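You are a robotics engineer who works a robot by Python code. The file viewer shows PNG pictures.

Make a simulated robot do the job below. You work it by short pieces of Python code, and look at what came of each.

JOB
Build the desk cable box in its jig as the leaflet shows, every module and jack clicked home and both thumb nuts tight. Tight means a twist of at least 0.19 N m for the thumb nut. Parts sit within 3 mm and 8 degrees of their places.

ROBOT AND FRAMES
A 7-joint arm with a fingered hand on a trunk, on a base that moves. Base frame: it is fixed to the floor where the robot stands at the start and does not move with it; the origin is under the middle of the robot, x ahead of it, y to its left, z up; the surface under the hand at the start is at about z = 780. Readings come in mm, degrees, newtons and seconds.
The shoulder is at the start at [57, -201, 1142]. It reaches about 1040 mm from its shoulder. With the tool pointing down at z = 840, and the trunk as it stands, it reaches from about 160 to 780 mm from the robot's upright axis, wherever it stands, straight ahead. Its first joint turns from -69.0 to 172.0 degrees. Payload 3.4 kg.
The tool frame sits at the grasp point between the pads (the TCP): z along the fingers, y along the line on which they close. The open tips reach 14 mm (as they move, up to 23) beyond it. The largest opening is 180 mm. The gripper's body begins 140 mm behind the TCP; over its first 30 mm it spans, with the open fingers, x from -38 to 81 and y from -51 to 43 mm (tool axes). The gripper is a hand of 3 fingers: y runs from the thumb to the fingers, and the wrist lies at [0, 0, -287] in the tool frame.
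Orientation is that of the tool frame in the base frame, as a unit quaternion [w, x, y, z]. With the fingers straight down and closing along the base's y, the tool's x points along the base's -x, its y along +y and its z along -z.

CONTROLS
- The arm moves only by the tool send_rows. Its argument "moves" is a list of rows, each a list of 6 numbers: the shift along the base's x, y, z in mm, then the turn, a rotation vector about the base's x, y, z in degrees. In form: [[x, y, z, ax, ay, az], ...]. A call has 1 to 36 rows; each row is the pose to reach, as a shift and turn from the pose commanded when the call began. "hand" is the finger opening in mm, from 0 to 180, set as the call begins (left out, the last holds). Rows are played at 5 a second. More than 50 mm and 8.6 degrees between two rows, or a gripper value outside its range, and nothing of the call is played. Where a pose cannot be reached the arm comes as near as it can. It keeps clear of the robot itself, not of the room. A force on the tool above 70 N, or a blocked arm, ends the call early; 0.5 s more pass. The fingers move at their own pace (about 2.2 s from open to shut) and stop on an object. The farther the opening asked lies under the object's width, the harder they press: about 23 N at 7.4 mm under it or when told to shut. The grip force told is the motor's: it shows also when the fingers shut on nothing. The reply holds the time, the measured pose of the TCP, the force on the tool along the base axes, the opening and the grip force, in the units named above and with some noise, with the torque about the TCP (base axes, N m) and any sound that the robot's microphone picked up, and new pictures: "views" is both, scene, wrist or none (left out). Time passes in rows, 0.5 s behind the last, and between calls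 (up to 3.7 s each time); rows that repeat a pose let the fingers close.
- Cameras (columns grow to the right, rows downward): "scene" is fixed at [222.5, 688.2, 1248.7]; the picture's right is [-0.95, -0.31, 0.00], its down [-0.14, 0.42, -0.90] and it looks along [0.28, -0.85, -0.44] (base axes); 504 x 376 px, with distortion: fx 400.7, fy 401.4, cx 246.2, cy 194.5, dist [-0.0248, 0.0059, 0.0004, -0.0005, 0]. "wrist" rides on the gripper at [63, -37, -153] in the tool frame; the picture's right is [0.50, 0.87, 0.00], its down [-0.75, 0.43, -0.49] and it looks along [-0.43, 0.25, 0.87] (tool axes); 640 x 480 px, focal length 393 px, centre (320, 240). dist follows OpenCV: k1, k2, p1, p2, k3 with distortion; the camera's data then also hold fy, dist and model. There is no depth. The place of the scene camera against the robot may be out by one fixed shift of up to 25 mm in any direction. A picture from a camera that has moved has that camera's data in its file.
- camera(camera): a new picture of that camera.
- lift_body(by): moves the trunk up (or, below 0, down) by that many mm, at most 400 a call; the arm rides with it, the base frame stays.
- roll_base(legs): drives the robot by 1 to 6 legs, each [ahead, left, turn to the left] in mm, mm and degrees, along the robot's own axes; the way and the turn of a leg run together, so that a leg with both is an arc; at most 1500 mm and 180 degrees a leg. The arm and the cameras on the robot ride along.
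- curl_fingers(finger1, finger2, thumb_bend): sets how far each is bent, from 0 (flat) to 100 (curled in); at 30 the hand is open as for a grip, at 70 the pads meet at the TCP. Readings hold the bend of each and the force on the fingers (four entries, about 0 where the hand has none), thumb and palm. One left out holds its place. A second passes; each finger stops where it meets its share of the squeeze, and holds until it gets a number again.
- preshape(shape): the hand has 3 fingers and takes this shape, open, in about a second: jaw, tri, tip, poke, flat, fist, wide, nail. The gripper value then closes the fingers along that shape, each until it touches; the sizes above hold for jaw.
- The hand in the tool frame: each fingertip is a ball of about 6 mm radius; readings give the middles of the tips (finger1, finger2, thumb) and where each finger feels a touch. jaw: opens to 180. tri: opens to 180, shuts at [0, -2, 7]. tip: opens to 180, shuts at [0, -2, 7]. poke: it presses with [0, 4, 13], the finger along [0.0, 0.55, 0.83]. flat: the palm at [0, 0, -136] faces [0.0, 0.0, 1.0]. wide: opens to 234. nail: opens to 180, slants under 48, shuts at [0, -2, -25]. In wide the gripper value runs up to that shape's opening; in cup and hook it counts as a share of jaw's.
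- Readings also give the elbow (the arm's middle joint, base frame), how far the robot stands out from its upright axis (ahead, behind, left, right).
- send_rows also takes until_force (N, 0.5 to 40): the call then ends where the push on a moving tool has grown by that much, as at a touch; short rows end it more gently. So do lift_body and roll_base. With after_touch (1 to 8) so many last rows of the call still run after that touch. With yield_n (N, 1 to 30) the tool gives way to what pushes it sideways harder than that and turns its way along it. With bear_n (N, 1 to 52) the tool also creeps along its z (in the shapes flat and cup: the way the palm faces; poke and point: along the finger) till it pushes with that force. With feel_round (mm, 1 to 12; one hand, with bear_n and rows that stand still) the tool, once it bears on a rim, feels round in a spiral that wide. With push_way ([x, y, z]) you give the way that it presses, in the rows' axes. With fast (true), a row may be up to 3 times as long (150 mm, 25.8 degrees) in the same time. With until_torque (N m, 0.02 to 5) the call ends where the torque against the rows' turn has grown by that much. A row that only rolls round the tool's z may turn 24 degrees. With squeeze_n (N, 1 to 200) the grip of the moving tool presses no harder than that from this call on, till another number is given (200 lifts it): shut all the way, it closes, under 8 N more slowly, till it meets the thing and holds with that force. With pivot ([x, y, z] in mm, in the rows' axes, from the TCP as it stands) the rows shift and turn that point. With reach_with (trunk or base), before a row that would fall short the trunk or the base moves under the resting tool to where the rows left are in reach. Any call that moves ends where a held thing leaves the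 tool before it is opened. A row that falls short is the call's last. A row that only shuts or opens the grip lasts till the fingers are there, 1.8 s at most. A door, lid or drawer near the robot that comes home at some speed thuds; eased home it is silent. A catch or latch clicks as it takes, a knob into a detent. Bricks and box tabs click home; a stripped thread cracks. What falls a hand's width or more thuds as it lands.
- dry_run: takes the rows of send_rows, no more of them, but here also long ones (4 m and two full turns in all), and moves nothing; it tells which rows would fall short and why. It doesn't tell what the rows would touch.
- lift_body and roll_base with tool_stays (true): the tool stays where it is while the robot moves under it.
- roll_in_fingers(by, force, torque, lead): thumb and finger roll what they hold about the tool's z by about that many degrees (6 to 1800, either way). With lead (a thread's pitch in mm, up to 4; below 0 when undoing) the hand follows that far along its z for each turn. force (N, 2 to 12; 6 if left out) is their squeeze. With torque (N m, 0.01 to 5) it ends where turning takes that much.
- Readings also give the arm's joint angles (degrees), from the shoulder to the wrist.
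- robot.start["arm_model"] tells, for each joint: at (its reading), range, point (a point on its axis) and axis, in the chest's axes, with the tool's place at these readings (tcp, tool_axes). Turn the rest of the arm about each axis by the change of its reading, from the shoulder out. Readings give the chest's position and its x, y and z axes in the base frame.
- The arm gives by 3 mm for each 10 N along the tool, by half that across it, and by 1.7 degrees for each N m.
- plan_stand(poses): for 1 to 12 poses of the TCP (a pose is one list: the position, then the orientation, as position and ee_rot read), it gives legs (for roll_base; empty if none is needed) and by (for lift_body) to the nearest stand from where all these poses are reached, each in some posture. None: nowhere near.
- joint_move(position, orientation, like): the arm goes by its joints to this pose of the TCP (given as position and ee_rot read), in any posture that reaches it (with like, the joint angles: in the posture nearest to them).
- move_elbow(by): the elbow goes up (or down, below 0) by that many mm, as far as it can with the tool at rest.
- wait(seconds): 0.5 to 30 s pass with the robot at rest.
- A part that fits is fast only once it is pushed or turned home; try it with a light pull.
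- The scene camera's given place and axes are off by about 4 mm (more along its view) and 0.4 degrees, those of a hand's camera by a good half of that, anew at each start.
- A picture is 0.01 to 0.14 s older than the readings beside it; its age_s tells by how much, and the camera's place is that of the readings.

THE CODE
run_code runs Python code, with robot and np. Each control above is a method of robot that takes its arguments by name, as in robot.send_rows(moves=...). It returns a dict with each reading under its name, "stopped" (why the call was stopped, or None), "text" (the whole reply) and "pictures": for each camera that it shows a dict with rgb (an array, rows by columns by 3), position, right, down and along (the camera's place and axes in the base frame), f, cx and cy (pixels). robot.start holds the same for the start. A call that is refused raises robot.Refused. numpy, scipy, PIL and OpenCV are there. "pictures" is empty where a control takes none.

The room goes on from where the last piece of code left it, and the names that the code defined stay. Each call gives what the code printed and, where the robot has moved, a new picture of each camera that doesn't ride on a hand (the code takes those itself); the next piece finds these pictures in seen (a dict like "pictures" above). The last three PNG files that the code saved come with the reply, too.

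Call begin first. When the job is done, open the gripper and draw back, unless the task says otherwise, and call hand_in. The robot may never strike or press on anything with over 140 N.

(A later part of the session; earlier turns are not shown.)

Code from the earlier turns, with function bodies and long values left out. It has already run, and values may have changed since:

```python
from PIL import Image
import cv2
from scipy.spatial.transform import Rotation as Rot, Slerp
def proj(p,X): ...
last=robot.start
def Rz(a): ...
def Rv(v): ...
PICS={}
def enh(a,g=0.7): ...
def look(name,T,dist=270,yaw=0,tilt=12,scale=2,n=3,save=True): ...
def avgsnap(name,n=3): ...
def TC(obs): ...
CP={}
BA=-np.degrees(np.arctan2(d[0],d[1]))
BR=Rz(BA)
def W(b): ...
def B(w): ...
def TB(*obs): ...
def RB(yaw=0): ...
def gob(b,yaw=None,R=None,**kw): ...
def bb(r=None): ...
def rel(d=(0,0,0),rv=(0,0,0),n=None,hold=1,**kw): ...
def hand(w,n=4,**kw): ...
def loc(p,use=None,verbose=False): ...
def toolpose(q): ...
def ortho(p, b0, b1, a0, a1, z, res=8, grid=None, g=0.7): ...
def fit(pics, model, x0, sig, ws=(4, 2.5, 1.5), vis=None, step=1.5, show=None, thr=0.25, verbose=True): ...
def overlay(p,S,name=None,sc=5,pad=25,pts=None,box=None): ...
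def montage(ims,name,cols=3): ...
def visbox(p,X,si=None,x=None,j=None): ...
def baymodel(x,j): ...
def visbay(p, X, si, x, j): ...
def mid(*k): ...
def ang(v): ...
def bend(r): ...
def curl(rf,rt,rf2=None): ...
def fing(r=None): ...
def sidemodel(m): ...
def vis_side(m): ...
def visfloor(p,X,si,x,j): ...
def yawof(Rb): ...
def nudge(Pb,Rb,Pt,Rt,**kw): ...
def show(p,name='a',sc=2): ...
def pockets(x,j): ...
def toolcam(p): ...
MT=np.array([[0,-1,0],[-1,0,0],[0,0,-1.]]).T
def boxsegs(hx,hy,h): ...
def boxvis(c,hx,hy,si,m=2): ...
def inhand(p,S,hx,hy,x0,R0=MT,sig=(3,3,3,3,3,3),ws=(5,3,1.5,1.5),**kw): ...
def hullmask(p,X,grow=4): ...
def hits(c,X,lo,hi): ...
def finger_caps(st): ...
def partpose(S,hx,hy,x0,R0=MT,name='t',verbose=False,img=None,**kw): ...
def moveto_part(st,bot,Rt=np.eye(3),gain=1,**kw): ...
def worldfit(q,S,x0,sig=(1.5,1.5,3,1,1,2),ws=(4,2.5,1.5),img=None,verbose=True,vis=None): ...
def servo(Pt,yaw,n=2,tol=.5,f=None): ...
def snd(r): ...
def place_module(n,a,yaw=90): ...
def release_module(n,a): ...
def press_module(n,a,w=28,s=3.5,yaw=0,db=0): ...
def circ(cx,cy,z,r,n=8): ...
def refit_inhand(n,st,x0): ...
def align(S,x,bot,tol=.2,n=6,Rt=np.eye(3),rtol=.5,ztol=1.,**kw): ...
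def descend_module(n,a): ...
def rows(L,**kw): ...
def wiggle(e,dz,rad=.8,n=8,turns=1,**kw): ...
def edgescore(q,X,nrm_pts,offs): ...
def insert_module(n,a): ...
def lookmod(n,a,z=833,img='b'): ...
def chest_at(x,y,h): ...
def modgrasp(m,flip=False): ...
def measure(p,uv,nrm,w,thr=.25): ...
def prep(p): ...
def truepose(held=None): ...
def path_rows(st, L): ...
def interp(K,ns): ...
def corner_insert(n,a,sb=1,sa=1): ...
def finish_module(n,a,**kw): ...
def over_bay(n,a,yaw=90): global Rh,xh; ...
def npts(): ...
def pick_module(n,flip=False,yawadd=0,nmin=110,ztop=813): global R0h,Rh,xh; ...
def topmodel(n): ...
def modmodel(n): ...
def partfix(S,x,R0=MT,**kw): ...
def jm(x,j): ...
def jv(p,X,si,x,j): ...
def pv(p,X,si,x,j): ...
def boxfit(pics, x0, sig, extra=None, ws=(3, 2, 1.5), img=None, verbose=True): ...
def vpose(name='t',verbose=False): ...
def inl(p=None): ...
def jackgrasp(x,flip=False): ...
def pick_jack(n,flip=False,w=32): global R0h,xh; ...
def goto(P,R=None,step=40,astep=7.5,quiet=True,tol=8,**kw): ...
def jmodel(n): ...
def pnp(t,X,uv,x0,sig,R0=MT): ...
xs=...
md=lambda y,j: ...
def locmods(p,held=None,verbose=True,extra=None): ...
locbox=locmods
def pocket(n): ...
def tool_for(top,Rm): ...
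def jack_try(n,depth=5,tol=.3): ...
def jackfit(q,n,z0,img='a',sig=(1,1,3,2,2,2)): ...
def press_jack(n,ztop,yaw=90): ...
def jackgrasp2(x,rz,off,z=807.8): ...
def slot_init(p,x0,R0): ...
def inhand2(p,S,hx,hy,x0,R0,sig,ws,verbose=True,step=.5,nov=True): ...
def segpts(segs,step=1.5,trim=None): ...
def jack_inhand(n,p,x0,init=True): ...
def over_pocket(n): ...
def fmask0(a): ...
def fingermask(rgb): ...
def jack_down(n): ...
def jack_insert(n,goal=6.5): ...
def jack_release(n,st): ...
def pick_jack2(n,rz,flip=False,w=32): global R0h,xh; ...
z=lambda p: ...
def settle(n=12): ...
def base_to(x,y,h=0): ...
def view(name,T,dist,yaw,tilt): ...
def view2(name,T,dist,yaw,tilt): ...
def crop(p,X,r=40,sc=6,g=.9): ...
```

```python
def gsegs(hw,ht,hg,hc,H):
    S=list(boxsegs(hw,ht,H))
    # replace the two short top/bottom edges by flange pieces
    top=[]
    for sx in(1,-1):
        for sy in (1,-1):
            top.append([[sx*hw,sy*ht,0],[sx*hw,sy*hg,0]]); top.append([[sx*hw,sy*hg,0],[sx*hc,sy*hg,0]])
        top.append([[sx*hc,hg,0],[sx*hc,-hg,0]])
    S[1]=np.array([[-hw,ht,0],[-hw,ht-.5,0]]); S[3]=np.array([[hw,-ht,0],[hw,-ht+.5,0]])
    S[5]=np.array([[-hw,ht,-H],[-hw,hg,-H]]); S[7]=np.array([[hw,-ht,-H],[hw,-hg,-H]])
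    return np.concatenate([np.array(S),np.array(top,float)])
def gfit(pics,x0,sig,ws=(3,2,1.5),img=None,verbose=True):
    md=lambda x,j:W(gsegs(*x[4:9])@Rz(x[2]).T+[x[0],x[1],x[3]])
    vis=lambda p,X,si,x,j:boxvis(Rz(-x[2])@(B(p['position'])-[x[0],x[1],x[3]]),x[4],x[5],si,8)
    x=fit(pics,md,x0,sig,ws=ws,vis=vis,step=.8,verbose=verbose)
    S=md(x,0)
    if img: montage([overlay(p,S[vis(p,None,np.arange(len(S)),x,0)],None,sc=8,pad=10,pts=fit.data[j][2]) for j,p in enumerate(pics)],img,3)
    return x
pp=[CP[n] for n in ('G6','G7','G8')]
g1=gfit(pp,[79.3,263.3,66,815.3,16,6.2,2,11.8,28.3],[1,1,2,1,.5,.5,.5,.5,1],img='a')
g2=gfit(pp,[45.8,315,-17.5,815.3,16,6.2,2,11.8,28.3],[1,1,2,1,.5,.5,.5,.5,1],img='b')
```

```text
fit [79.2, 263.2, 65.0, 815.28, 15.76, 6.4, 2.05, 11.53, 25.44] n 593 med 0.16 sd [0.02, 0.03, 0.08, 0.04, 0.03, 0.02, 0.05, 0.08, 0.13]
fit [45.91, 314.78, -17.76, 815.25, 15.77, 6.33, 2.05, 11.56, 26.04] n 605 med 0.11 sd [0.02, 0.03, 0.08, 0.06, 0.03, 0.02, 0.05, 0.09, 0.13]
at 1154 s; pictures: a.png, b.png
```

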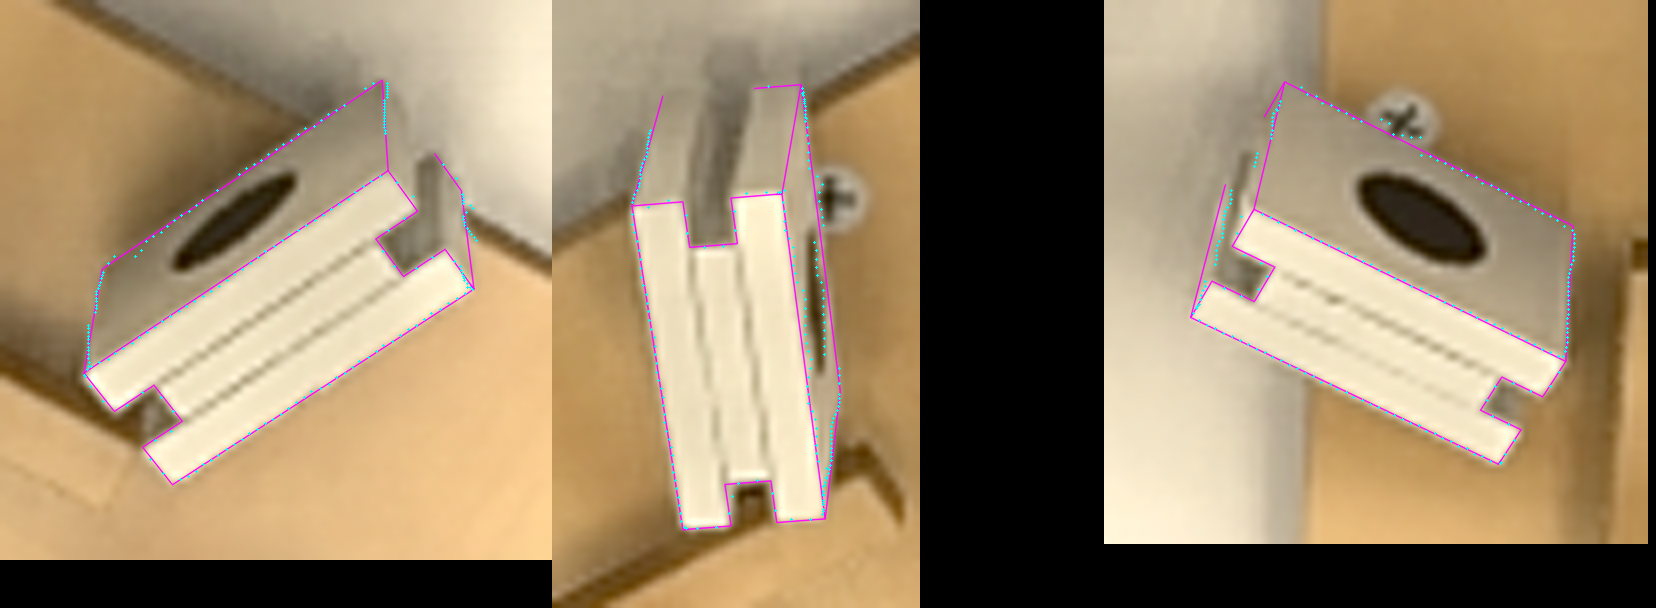

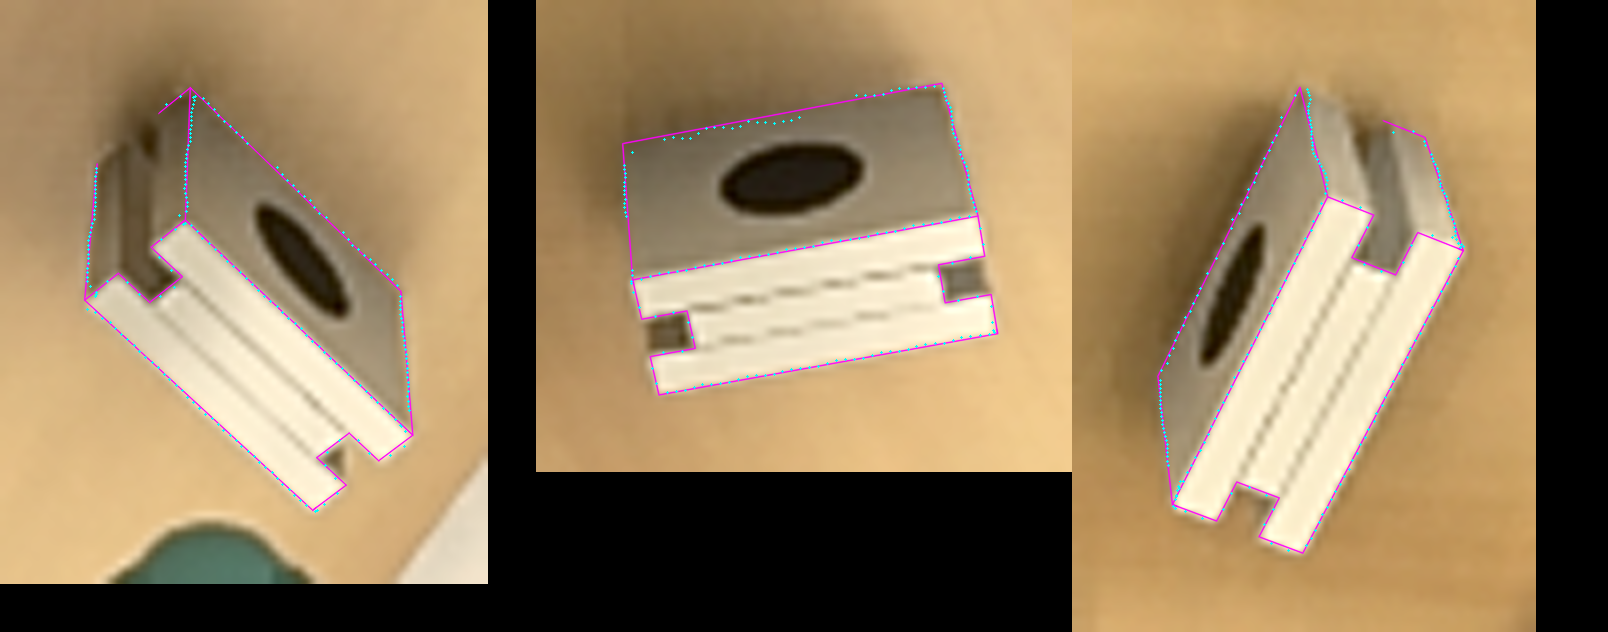

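```python
def cylsegs(top,ax,r,h,C,ri=None,n=16,bottom=True):
    # top centre, unit axis (up), camera C, all in one frame
    top=np.array(top,float); ax=np.array(ax,float); ax=ax/np.linalg.norm(ax); d=C-top; d=d-ax*(d@ax); D=np.linalg.norm(d); e1=d/D; e2=np.cross(ax,e1)
    a=np.arange(n+1)*2*np.pi/n; k=(1-(1-np.cos(np.pi/n))*.33)/np.cos(np.pi/n)
    ring=lambda r_,z,a: top+ax*z+r_*k*(np.cos(a)[:,None]*e1+np.sin(a)[:,None]*e2)
    sg=lambda P:np.stack([P[:-1],P[1:]],1)
    S=[sg(ring(r,0,a))]
    t=np.arccos(min(r/D,.99))
    for s in (1,-1):
        p0=top+r*(np.cos(t)*e1+s*np.sin(t)*e2); S.append(np.array([[p0,p0-ax*h]]))
    if bottom: S.append(sg(ring(r,-h,np.linspace(-t,t,n//2+1))))
    if ri: S.append(sg(ring(ri,0,a)))
    return np.concatenate(S)
def cylfit(pics,x0,sig,ws=(4,2.5,1.5),img=None,verbose=True,hole=True,bottom=True,sc=8):
    # x: b,a,ztop,r,h,ri,tiltb,tilta
    md=lambda x,j:W(cylsegs(x[:3],[np.radians(x[6]),np.radians(x[7]),1],x[3],x[4],B(pics[j]['position']),x[5] if hole else None,bottom=bottom))
    x=fit(pics,md,x0,sig,ws=ws,step=.7,verbose=verbose)
    if img: montage([overlay(p,md(x,j),None,sc=sc,pad=10,pts=fit.data[j][2]) for j,p in enumerate(pics)],img,4)
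    return x
s1=cylfit([CP[n] for n in ('G5','G6','G8')],[116.3,338.7,837,7,48,3.7,0,0],[2,2,2,1,2,1,.01,.01],img='a')
stR=cylfit([CP[n] for n in ('G1','G2','G3')],[0,-174.2,851,2.9,12,0,0,0],[1,1,2,1,.01,1,.01,.01],img='b',hole=False,bottom=False)
stL=cylfit([CP[n] for n in ('G4','G5','G6','G7')],[0,174.2,851,2.9,12,0,0,0],[1,1,2,1,.01,1,.01,.01],img='c',hole=False,bottom=False)
```

```text
fit [116.65, 338.18, 838.3, 6.82, 48.95, 3.53, 0.0, 0.0] n 632 med 0.14 sd [0.02, 0.02, 0.05, 0.01, 0.1, 0.04, 0.01, 0.01]
fit [0.13, -173.88, 851.77, 2.2, 12.0, -0.0, -0.0, -0.0] n 160 med 0.34 sd [0.05, 0.04, 0.1, 0.03, 0.01, 1.0, 0.01, 0.01]
fit [0.14, 174.1, 851.94, 2.04, 12.0, -0.0, -0.0, -0.0] n 221 med 0.20 sd [0.02, 0.02, 0.07, 0.02, 0.01, 1.0, 0.01, 0.01]
at 1154 s; pictures: a.png, b.png, c.png
```

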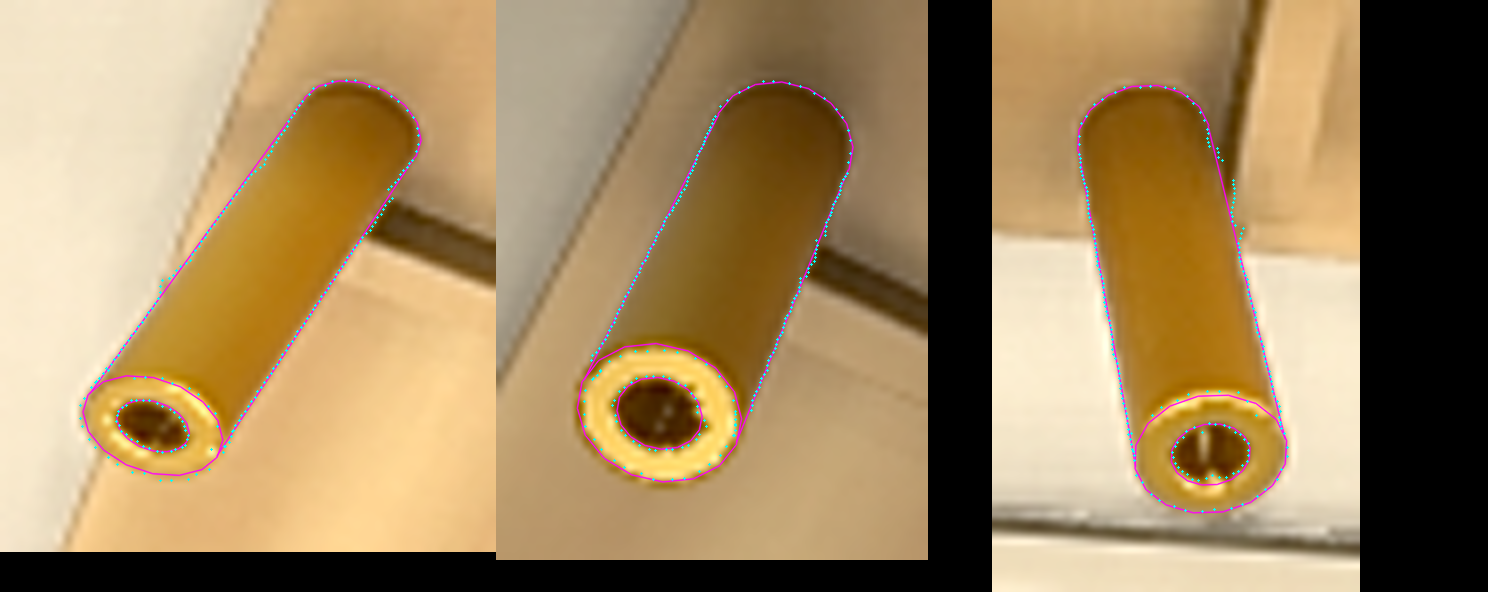

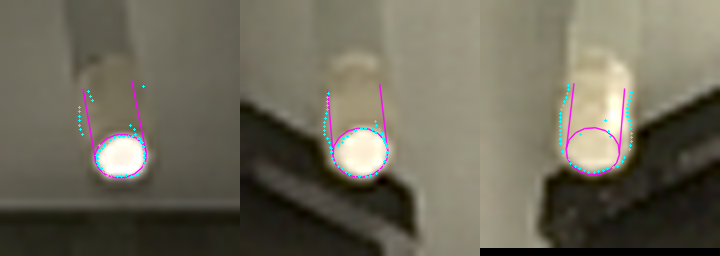

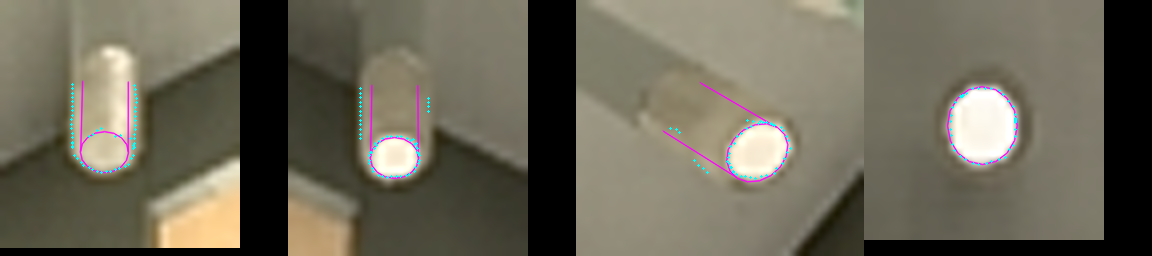

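```python
SP={'1':np.array([116.65,338.18,838.3]),'2':np.array([-31,469.5,830.2])}
def spfit(q,x,s=2,**kw):
    return cylfit([q],[x[0],x[1],x[2],6.82,49,3.53,0,0],[s,s,.02,.02,.02,.02,.01,.01],**kw)[:3]
def spacer_inhand(p,x0,sig=(1,1,.5,3,3),img='b',ws=(4,2.5,1.5,1.2)):
    t=toolcam(p)
    md=lambda x,j:cylsegs(x[:3],[np.radians(x[3]),np.radians(x[4]),-1],6.82,49,t['position'],3.53)
    x=fit([t],md,x0,sig,ws=ws,step=.7)
    overlay(t,md(x,0),img,sc=10,pad=12,pts=fit.data[0][2]); return x
def pick_spacer(k,yw):
    global xs
    m=SP[k]
    gob([m[0],m[1],915],yw); hand(32,5); gob([m[0],m[1],m[2]+26],yw,step=20)
    q,Pb,Rb=vpose(verbose=True); x=spfit(q,m,ws=(6,4,2,1.5),img='c')
    if npts()<80 or abs(x-m).max()>3.5: print('part not where expected'); return False
    r=nudge(Pb,Rb,x+[0,0,.5],BR.T@RB(yw),until_force=2.5,squeeze_n=12); bb()
    if r['stopped']: fing(); return False
    for i in range(4):
        q,Pb,Rb=vpose(); x=spfit(q,x,verbose=False); Pg=x+[0,0,.5]; print(Pb-Pg,npts())
        if npts()<60: print('part moved'); return False
        if abs(Pb-Pg)[:2].max()<.55 or i==3: break
        nudge(Pb,Rb,Pb+(Pg-Pb)*.8,BR.T@RB(yw),until_force=2.5)
    r=hand(0,8,squeeze_n=12); bb(); fing()
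    if r['gripper_width']<6: return False
    ax=Rb.T@[0,0,1]; xs=np.r_[Rb.T@(x-Pb),np.degrees(ax[:2])]; print('expected',xs)
    r=rel([0,0,15],n=3); r=rel([0,0,915-15-Pb[2]+10],n=4); bb(); fing()
    p=avgsnap('h'); xs[2]-=1; xs=spacer_inhand(p,xs); return True
gob([60,290,925],0)
print(pick_spacer('1',0))
```

```text
fit [116.2, 339.03, 838.3, 6.84, 49.0, 3.55, 0.0, 0.0] n 214 med 0.17 sd [0.03, 0.02, 0.02, 0.01, 0.02, 0.02, 0.01, 0.01]
B [113.7 339.6 838.9] yaw 0.1 lean [ 0.  -0.5] F [1.1 0.2 0. ] T [0.01, 0.03, -0.01] w 34.0 g 0.1 ff [0.1, 0.1, 0.1, 0.0, 0.0, 0.1] | stop: None []
[-0.5 -0.3  0. ] 203
B [113.7 339.5 838.8] yaw 0.1 lean [ 0.  -0.5] F [-0.3 -0.6  0.4] T [-0.03, -0.0, -0.02] w 11.2 g 8.3 ff [6.9, 8.2, 0.0, 0.0, 6.1, 0.1] | stop: None []
  tips [[5.9, 3.5, 7.2], [-10.6, 6.2, 6.9], [0.4, -11.0, 6.6]] touch [[2.6, 3.1, 6.7], [-8.6, 4.4, 6.6], [-1.6, -5.8, 5.3]] ff [6.9, 8.2, 0.0, 0.0, 6.1, 0.1] g 8.3
expected [-0.5  0.3  0.5  0.  -0.4]
B [115.2 337.6 923.7] yaw 0.1 lean [ 0.  -0.5] F [-0.9 -1.  -0.4] T [-0.03, -0.0, 0.0] w 11.8 g 8.5 ff [7.0, 8.7, 0.1, 0.0, 6.2, 0.1] | stop: None []
  tips [[5.9, 3.5, 7.2], [-10.6, 6.2, 6.9], [0.4, -11.0, 6.6]] touch [[2.9, 3.2, 6.7], [-7.7, 5.0, 7.7], [-1.6, -6.4, 5.4]] ff [7.0, 8.7, 0.1, 0.0, 6.2, 0.1] g 8.5
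fit [-2.29, -0.19, -0.74, -0.72, 1.12] n 71 med 0.10 sd [0.17, 0.09, 0.39, 0.11, 0.11]
True
at 1169 s; pictures: scene, c.png, b.png
```

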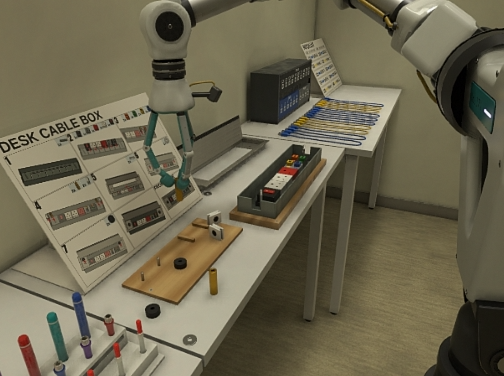

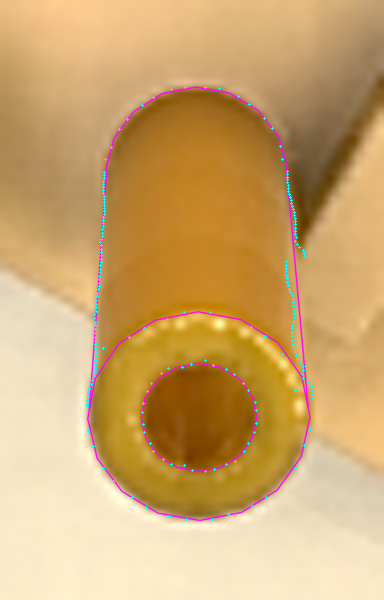

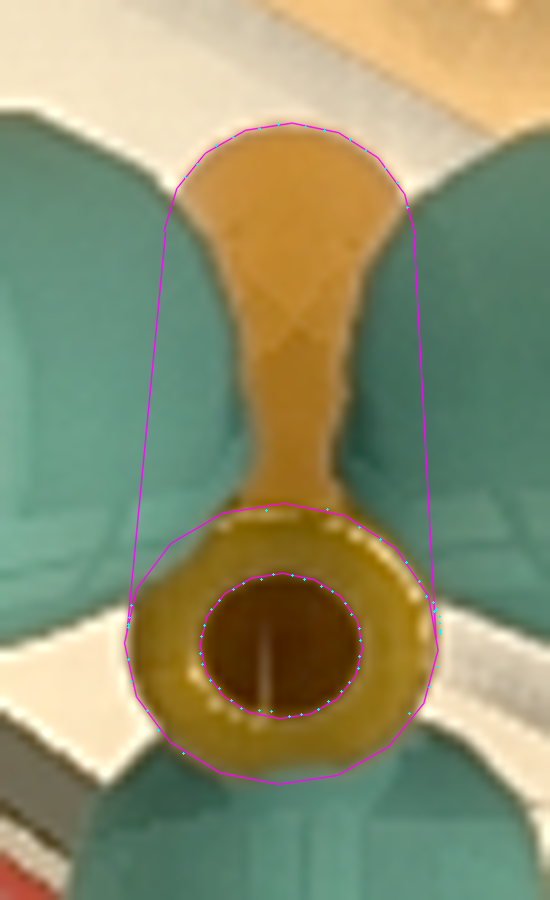

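```python
SS=boxsegs(7,7,49)
def sp_x(): return np.r_[xs[:3],xs[4],-xs[3],0]
def upright(st):
    z=st['Rm'][:,2]; v=np.cross(z,[0,0,1.]); return Rot.from_rotvec(v).as_matrix()@st['Rm']
def spacer_over(c,yw):
    global xs
    gob([c[0],c[1],935],yw); x=sp_x()
    st=partfix(SS,x,MT,h=49,verbose=True)
    xs=spacer_inhand(PICS['t'],xs,sig=(1,1,.2,3,3),ws=(2,1.5,1.2)); x=sp_x()
    for dz in (16,7):
        r=moveto_part(st,c+[0,0,dz],upright(st),until_force=3); st=partfix(SS,x,MT,h=49)
        if r['stopped']: bb(); return None
    st=align(SS,x,c+[0,0,2.2],Rt=upright(st),R0=MT,h=49,tol=.4,rtol=.8,ztol=.9,n=5)
    im=overlay(st['q'],W(np.concatenate([cylsegs(st['top'],st['Rm'][:,2],6.82,49,B(st['q']['position']),3.53),cylsegs(c,[0,0,1],3,60,B(st['q']['position']))])),'a',sc=7,pad=25)
    return st
STUD={'L':np.array([.1,174.1,851.9]),'R':np.array([.1,-173.9,851.8])}
st=spacer_over(STUD['L'],0)
```

```text
loc inliers 489 506 shift [-0.2 -1.5  0.5]
top [3.52, 173.23, 936.23] bot [2.97, 172.42, 887.24] rot [-1.25, -0.25, -90.06] | tcp [  1.2 173.4 935.5] read [ -0.1 173.7 934.4]
fit [-1.91, -0.42, -0.72, 0.18, 1.23] n 75 med 0.10 sd [0.08, 0.05, 0.19, 0.12, 0.17]
top [0.21, 173.89, 917.59] bot [0.86, 173.86, 868.6] rot [0.58, -0.63, -90.05] | tcp [ -1.7 174.3 916.9] read [ -2.2 174.8 916.9]
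top [-0.23, 174.56, 907.93] bot [-0.18, 174.68, 858.93] rot [0.15, 0.06, -90.08] | tcp [ -2.1 175.  907.2] read [ -3.3 174.9 906.5]
top [-0.19, 174.6, 908.06] bot [-0.13, 174.72, 859.06] rot [0.17, 0.06, -90.08] | tcp [ -2.1 175.  907.4] read [ -3.3 174.9 906.6]
top [0.07, 173.04, 903.16] bot [0.09, 173.19, 854.16] rot [0.16, 0.12, -90.06] | tcp [ -1.8 173.5 902.5] read [ -2.1 175.3 903. ]
top [0.3, 173.86, 902.57] bot [0.3, 174.01, 853.57] rot [0.13, 0.14, -90.05] | tcp [ -1.6 174.3 901.9] read [ -2.1 174.6 901.7]
at 1178 s; pictures: scene, b.png, a.png
```

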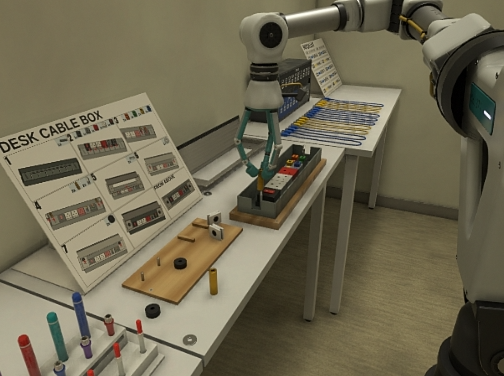

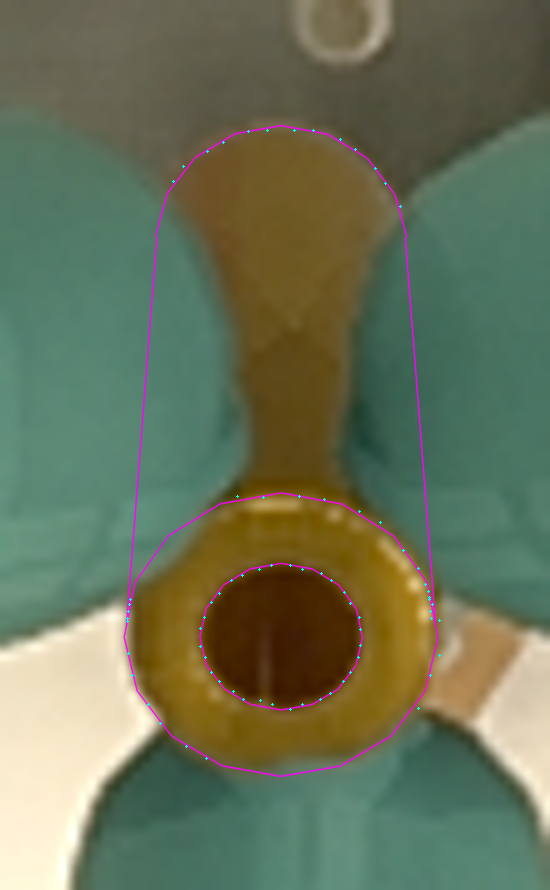

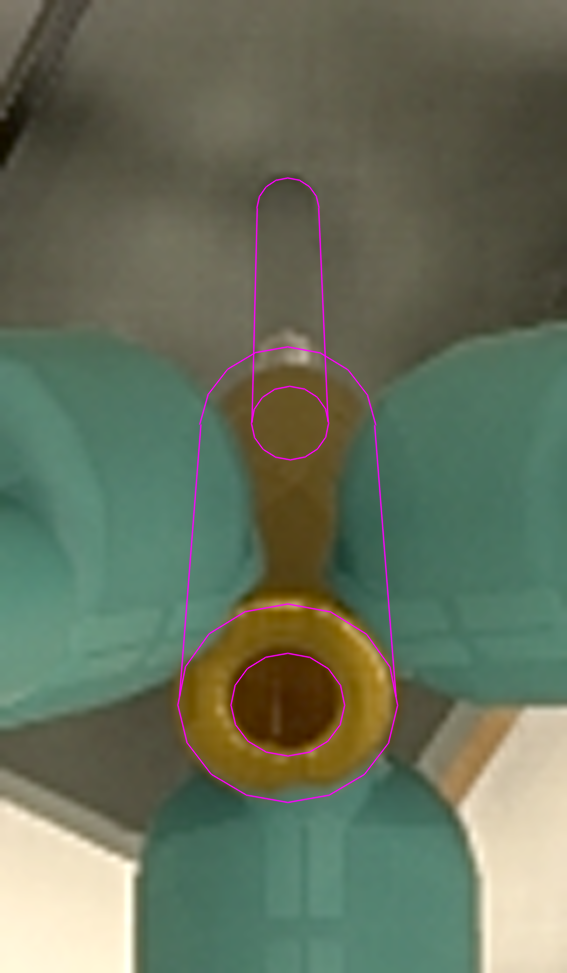

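```python
def spfix(img=None):
    global xs
    p=avgsnap('t'); xs=spacer_inhand(p,xs,sig=(1,1,.15,3,3),ws=(3.5,2,1.5,1.2)); x=sp_x(); Rp=Rv(x[3:6])@MT
    q=locbox(p,SS@Rp.T+x[:3],False); q['state']=p['state']; CP['t']=q
    P,R=toolpose(q); Pb=B(P);Rb=BR.T@R; top=Pb+Rb@x[:3]; Rm=Rb@Rp; bot=top-Rm[:,2]*49
    print('top',np.round(top,2).tolist(),'bot',np.round(bot,2).tolist(),'| tcp',Pb,'read',B(last['position']),'ff',last['finger forces'])
    return dict(x=x,top=top,bot=bot,Rm=Rm,Pb=Pb,Rb=Rb,q=q)
st=spfix(); fing()
```

```text
fit [-1.71, -0.87, -0.7, 1.75, -0.34] n 70 med 0.11 sd [0.07, 0.04, 0.15, 0.15, 0.18]
top [0.11, 173.4, 902.57] bot [1.46, 174.88, 853.61] | tcp [ -1.6 174.3 901.9] read [ -2.  174.6 901.7] ff [6.4, 9.3, 0.0, 0.0, 5.8, 0.1]
  tips [[5.9, 3.5, 7.2], [-10.9, 5.7, 6.2], [-0.2, -10.8, 7.6]] touch [[2.6, 3.1, 6.8], [-7.3, 4.1, 6.0], [-1.2, -6.5, 6.1]] ff [6.4, 9.3, 0.0, 0.0, 5.8, 0.1] g 8.5
at 1179 s; pictures: scene, b.png
```

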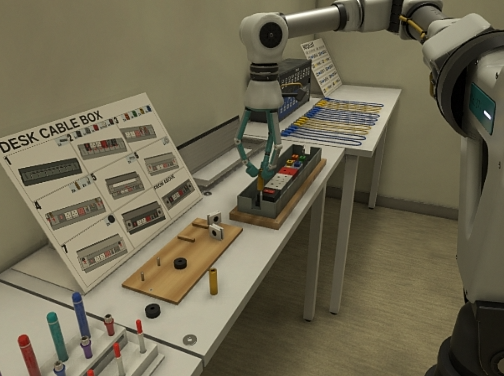

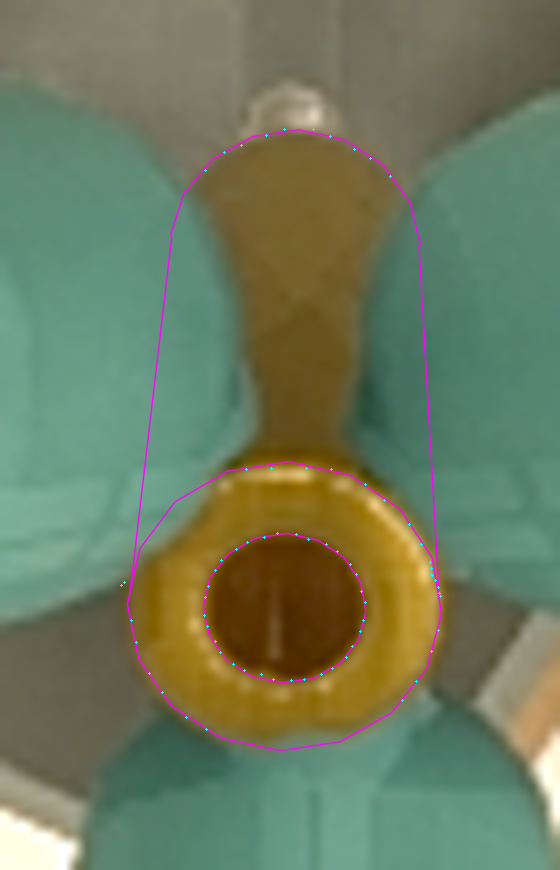

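```python
def sp_align(c,dz=2.,tol=.4,n=5):
    st=spfix()
    for i in range(n):
        e=c+[0,0,dz]-st['bot']; tl=np.degrees(np.arccos(st['Rm'][2,2]))
        if abs(e[:2]).max()<tol and abs(e[2])<1 and tl<1.2: break
        r=moveto_part(st,c+[0,0,dz],upright(st) if tl>.8 else st['Rm'],gain=1 if max(abs(e).max(),tl)>.9 else .6,until_force=3); st=spfix()
        if r['stopped']: bb(); break
    return st
st=sp_align(STUD['L'])
e=STUD['L']-st['bot']
if abs(e[:2]).max()<.7:
    r=rel([e[0]*.5,e[1]*.5,e[2]-7],n=12,until_force=2.5); bb(); st=spfix()
```

```text
fit [-1.71, -0.86, -0.68, 1.77, -0.34] n 69 med 0.11 sd [0.07, 0.04, 0.15, 0.15, 0.18]
top [0.11, 173.42, 902.56] bot [1.48, 174.9, 853.6] | tcp [ -1.6 174.3 901.9] read [ -2.  174.6 901.7] ff [6.5, 9.3, 0.0, 0.0, 5.9, 0.0]
fit [-1.71, -0.85, -0.67, 1.96, -0.33] n 69 med 0.09 sd [0.07, 0.04, 0.15, 0.13, 0.15]
top [-0.17, 174.32, 902.64] bot [-0.01, 174.24, 853.64] | tcp [ -1.9 175.2 902. ] read [ -2.6 175.8 902.4] ff [6.5, 9.3, 0.0, 0.1, 5.9, 0.1]
B [ -4.1 175.1 894.1] yaw -0.0 lean [-1.6 -0.6] F [-0.8  0.4  0.2] T [0.01, -0.01, 0.01] w 12.6 g 7.9 ff [6.7, 9.7, 0.1, 0.0, 6.3, 0.0] | stop: None []
fit [-1.83, -0.53, -0.71, 1.86, 1.09] n 69 med 0.10 sd [0.07, 0.04, 0.15, 0.13, 0.16]
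top [-0.8, 174.29, 894.93] bot [-0.6, 173.03, 845.95] | tcp [ -2.7 174.8 894.3] read [ -4.1 175.1 894.2] ff [6.7, 9.7, 0.1, 0.1, 6.4, 0.1]
at 1184 s; pictures: scene, b.png
```

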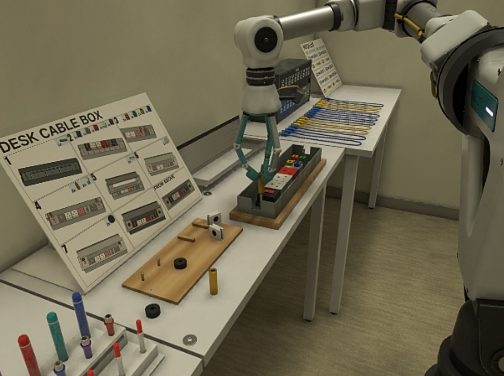

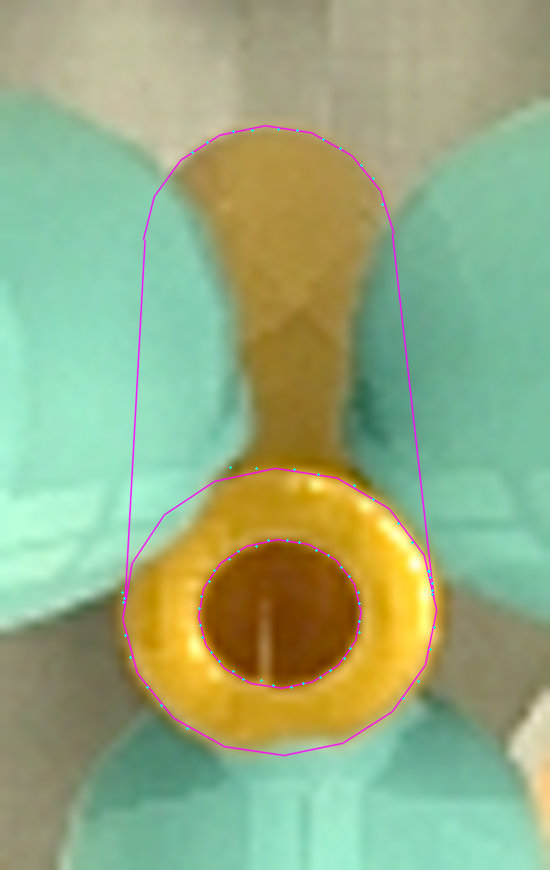

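```python
def sp_down(c,st,zs=(880,865,850,843)):
    for z in zs:
        e=np.r_[c[:2],z]-st['top']
        r=rel([e[0]*.8,e[1]*.8,e[2]],n=int(max(3,abs(e[2])/1.5)),until_force=3); bb(); st=spfix()
        if r['stopped']: break
    return st
st=sp_down(STUD['L'],st)
```

```text
B [ -1.4 175.5 887.4] yaw -0.0 lean [-1.6 -0.6] F [ 0.  -0.9  1.2] T [0.02, -0.05, 0.0] w 12.8 g 10.8 ff [9.1, 11.8, 0.0, 0.0, 8.4, 0.1] | stop: stopped in row 7: the force on the tool changed by as much as was asked; the commanded pose now lies on the row's line, as far along as the tool got []
fit [-2.38, -0.74, -0.79, 0.79, 0.77] n 69 med 0.09 sd [0.07, 0.04, 0.15, 0.13, 0.14]
top [0.99, 173.95, 888.76] bot [0.25, 172.91, 839.77] | tcp [ -1.4 174.7 888. ] read [ -2.2 174.5 887.9] ff [7.3, 9.5, 0.0, 0.0, 6.3, 0.1]
at 1187 s; pictures: scene, b.png
```

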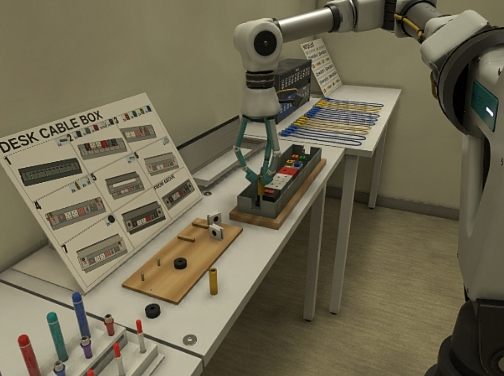

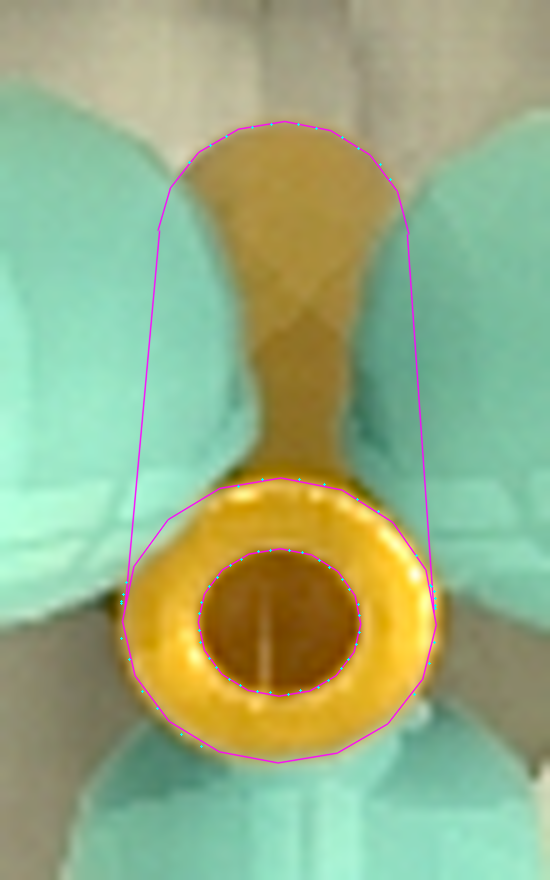

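```python
st=sp_down(np.array([0,173.6,0]),st)
```

```text
B [ -3.1 175.2 880.7] yaw -0.0 lean [-1.6 -0.4] F [-0.3 -0.8  0.2] T [0.0, -0.03, -0.01] w 11.6 g 8.3 ff [6.5, 9.2, 0.0, 0.1, 6.3, 0.0] | stop: None []
fit [-1.83, -0.37, -0.82, 1.68, 0.73] n 69 med 0.09 sd [0.07, 0.05, 0.15, 0.14, 0.16]
top [-0.48, 174.06, 880.74] bot [-0.44, 173.06, 831.75] | tcp [ -2.3 174.4 880. ] read [ -4.  175.9 880.7] ff [6.5, 9.2, 0.0, 0.1, 6.1, 0.0]
B [ -2.9 173.8 862.3] yaw -0.0 lean [-1.6 -0.6] F [-0.4  0.3 -0.3] T [-0.03, -0.03, 0.0] w 11.8 g 8.6 ff [6.4, 9.8, 0.0, 0.1, 6.6, 0.1] | stop: None []
fit [-1.74, -0.46, -0.87, 1.49, 0.06] n 64 med 0.13 sd [0.07, 0.05, 0.15, 0.14, 0.26]
top [-0.78, 173.46, 864.05] bot [-0.91, 173.08, 815.06] | tcp [ -2.5 173.9 863.2] read [ -3.  173.9 862.2] ff [6.9, 9.6, 0.1, 0.1, 5.9, 0.0]
B [ -2.6 174.2 850. ] yaw -0.0 lean [-1.6 -0.6] F [-0.3 -0.7 -0.4] T [-0.03, -0.02, 0.02] w 10.9 g 8.3 ff [6.8, 9.7, 0.0, 0.0, 6.0, 0.1] | stop: None []
fit [-1.97, -0.44, -0.93, 1.12, 0.02] n 58 med 0.15 sd [0.07, 0.05, 0.15, 0.18, 0.24]
top [0.05, 173.13, 850.61] bot [-0.39, 172.74, 801.61] | tcp [ -1.9 173.6 849.7] read [ -2.7 174.3 849.9] ff [6.3, 9.5, 0.0, 0.0, 6.4, 0.2]
B [ -0.9 173.8 842.3] yaw -0.0 lean [-1.6 -0.6] F [ 0.7  0.2 -0.3] T [-0.0, 0.01, -0.02] w 11.7 g 8.1 ff [7.1, 9.9, 0.0, 0.0, 6.4, 0.0] | stop: None []
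fit [-1.81, -0.23, -0.93, 1.68, 0.51] n 53 med 0.20 sd [0.07, 0.06, 0.15, 0.22, 0.47]
top [0.07, 173.48, 842.92] bot [0.09, 172.77, 793.93] | tcp [ -1.8 173.7 842. ] read [ -1.2 173.7 842.2] ff [7.1, 10.0, 0.1, 0.1, 6.4, 0.0]
at 1197 s; pictures: scene, b.png
```

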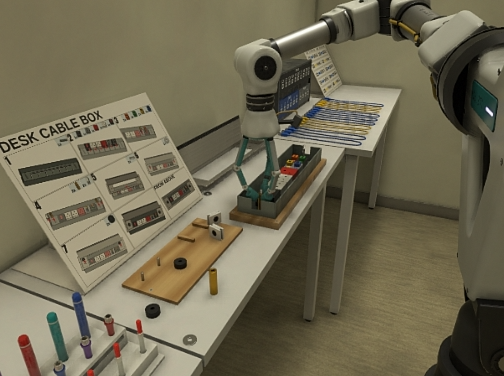

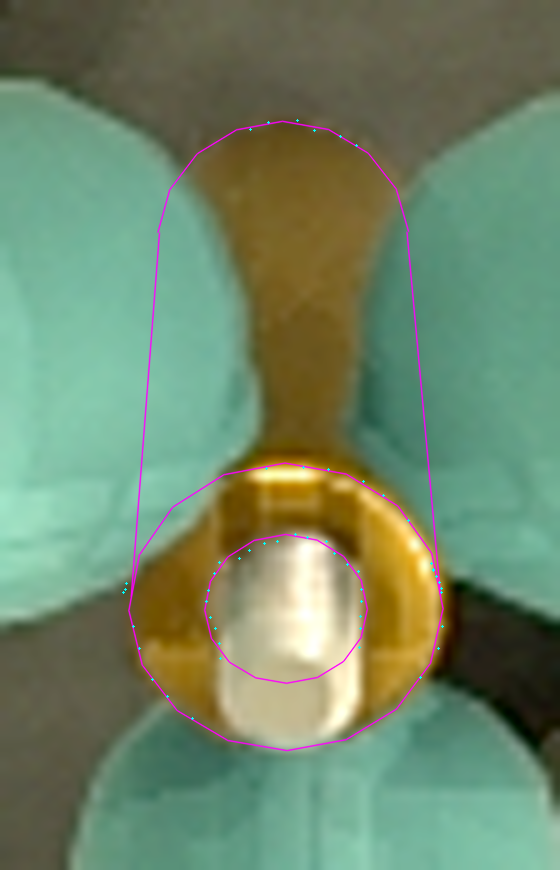

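```python
def sp_finish():
    r=rel([0,0,-8],n=8,until_force=3); bb(); st=spfix()
    hand(26,5); bb(); fing()
    rel([0,0,35],n=4); rel([0,0,30],n=2); hand(70,5)
    p=avgsnap('t'); q=locbox(p); CP['t']=q; return q
q=sp_finish(); show(q)
cylfit([q],[0,174,839,6.82,49,3.5,0,0],[1,1,.5,.02,.02,.02,.01,.01],img='c',hole=False)
```

```text
B [ -2.7 175.7 837.6] yaw -0.0 lean [-1.6 -0.6] F [0.3 0.4 0.7] T [-0.02, -0.02, 0.0] w 12.4 g 10.7 ff [8.5, 11.7, 0.0, 0.0, 8.5, 0.0] | stop: stopped in row 6: the force on the tool changed by as much as was asked; the commanded pose now lies on the row's line, as far along as the tool got []
fit [-2.19, -0.7, -0.95, 1.2, 0.47] n 53 med 0.22 sd [0.07, 0.06, 0.15, 0.21, 0.31]
top [0.12, 174.31, 839.98] bot [-0.29, 173.5, 790.99] | tcp [ -2.1 175.  839.1] read [ -3.2 176.6 839.4] ff [6.9, 9.6, 0.0, 0.0, 6.6, 0.0]
B [ -3.  176.1 838.9] yaw -0.0 lean [-1.6 -0.6] F [0.6 0.6 0.8] T [-0.02, -0.03, 0.01] w 25.3 g 0.0 ff [0.0, 0.1, 0.0, 0.0, 0.0, 0.0] | stop: None []
  tips [[16.7, 8.4, 7.4], [-16.9, 9.7, 7.3], [-0.3, -18.8, 6.6]] touch None ff [0.0, 0.1, 0.0, 0.0, 0.0, 0.0] g 0.0
loc inliers 502 537 shift [ 0.6 -0.3  0.5]
fit [0.33, 173.61, 839.07, 6.82, 49.0, 3.5, 0.0, -0.0] n 140 med 0.15 sd [0.13, 0.07, 0.44, 0.02, 0.02, 0.02, 0.01, 0.01]
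at 1206 s; pictures: scene, b.png, a.png, c.png
```

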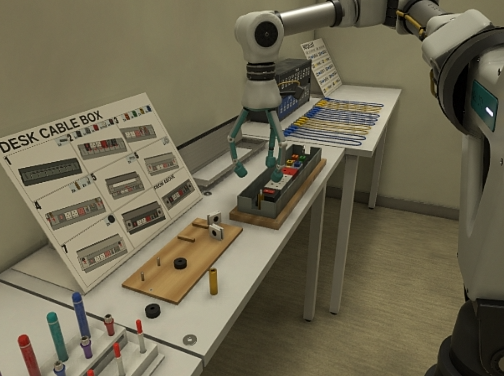

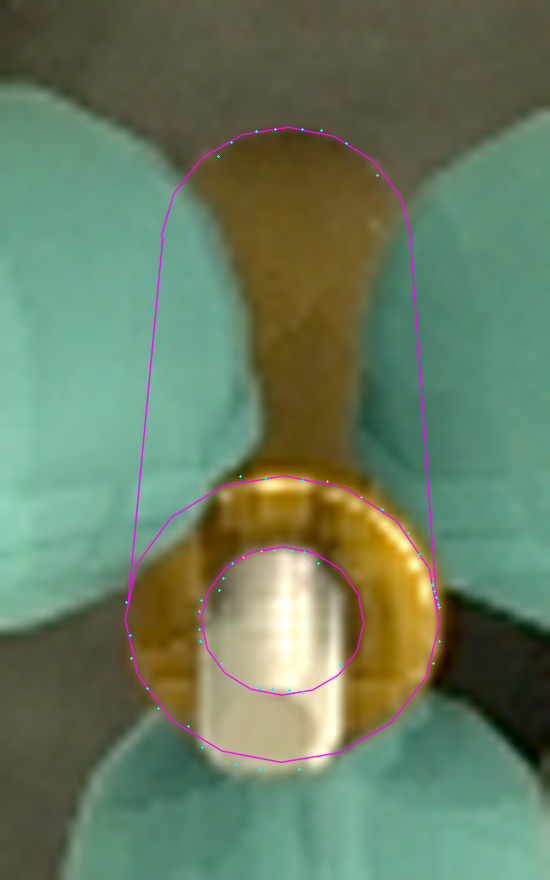

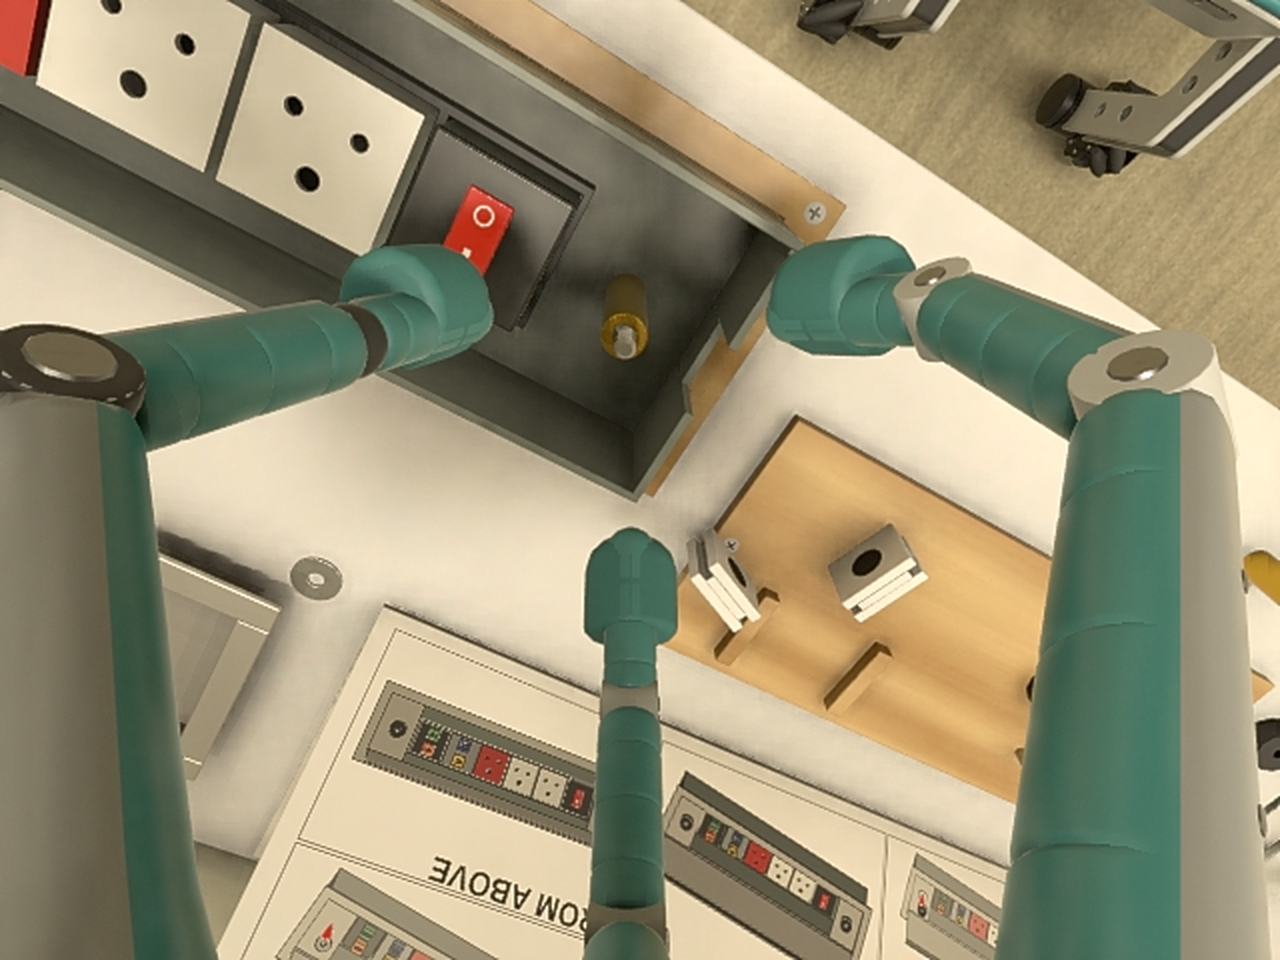

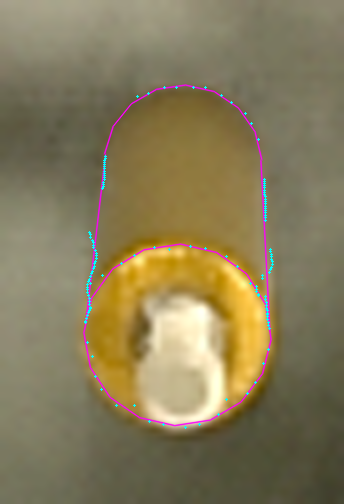

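```python
gob([-20,300,930],90)
base_to(15,360)
gob([-31,469.5,925],120)
print(pick_spacer('2',120))
```

```text
base [14.0, 355.5, -0.4] None [-37.  429.9 930.1] 6
fit [-31.62, 469.46, 830.2, 6.89, 49.0, 3.56, -0.0, 0.0] n 215 med 0.18 sd [0.03, 0.03, 0.02, 0.01, 0.02, 0.02, 0.01, 0.01]
B [-30.5 467.1 829.5] yaw 120.4 lean [-0.1 -0.1] F [ 0.2 -0.3 -0.2] T [0.01, -0.01, 0.02] w 31.2 g 0.0 ff [0.0, 0.1, 0.1, 0.0, 0.0, 0.0] | stop: None []
[ 0.2 -0.8 -0.4] 214
[0.2 0.1 1. ] 216
B [-30.1 469.9 831.6] yaw 119.9 lean [-0.2 -0.1] F [ 0.3 -0.3  0.1] T [0.0, 0.0, -0.02] w 7.9 g 12.3 ff [12.2, 10.5, 0.1, 0.1, 10.3, 0.0] | stop: None []
  tips [[12.2, 7.5, 7.2], [-8.0, 4.5, 7.0], [0.4, -6.0, 6.1]] touch [[9.0, 5.7, 6.6], [-3.9, 4.0, 7.1], [0.9, -2.9, 7.0]] ff [12.2, 10.5, 0.1, 0.1, 10.3, 0.0] g 12.3
expected [-0.   0.2  1.5 -0.1  0.1]
B [-30.5 468.8 924.5] yaw 120.1 lean [-0.2 -0.4] F [-0.7  0.5 -0.2] T [-0.0, 0.03, -0.02] w 7.7 g 12.1 ff [11.7, 11.5, 0.1, 0.0, 8.5, 0.1] | stop: None []
  tips [[10.1, 9.3, 6.0], [-8.3, 3.3, 6.4], [-0.2, -5.2, 7.4]] touch [[6.4, 6.8, 5.4], [-5.6, 3.6, 7.2], [-0.7, -3.0, 7.4]] ff [11.7, 11.5, 0.1, 0.0, 8.5, 0.1] g 12.1
fit [0.62, 0.99, 0.18, -1.62, -0.86] n 69 med 0.21 sd [0.17, 0.11, 0.44, 0.12, 0.1]
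True
at 1236 s; pictures: scene, c.png, b.png
```

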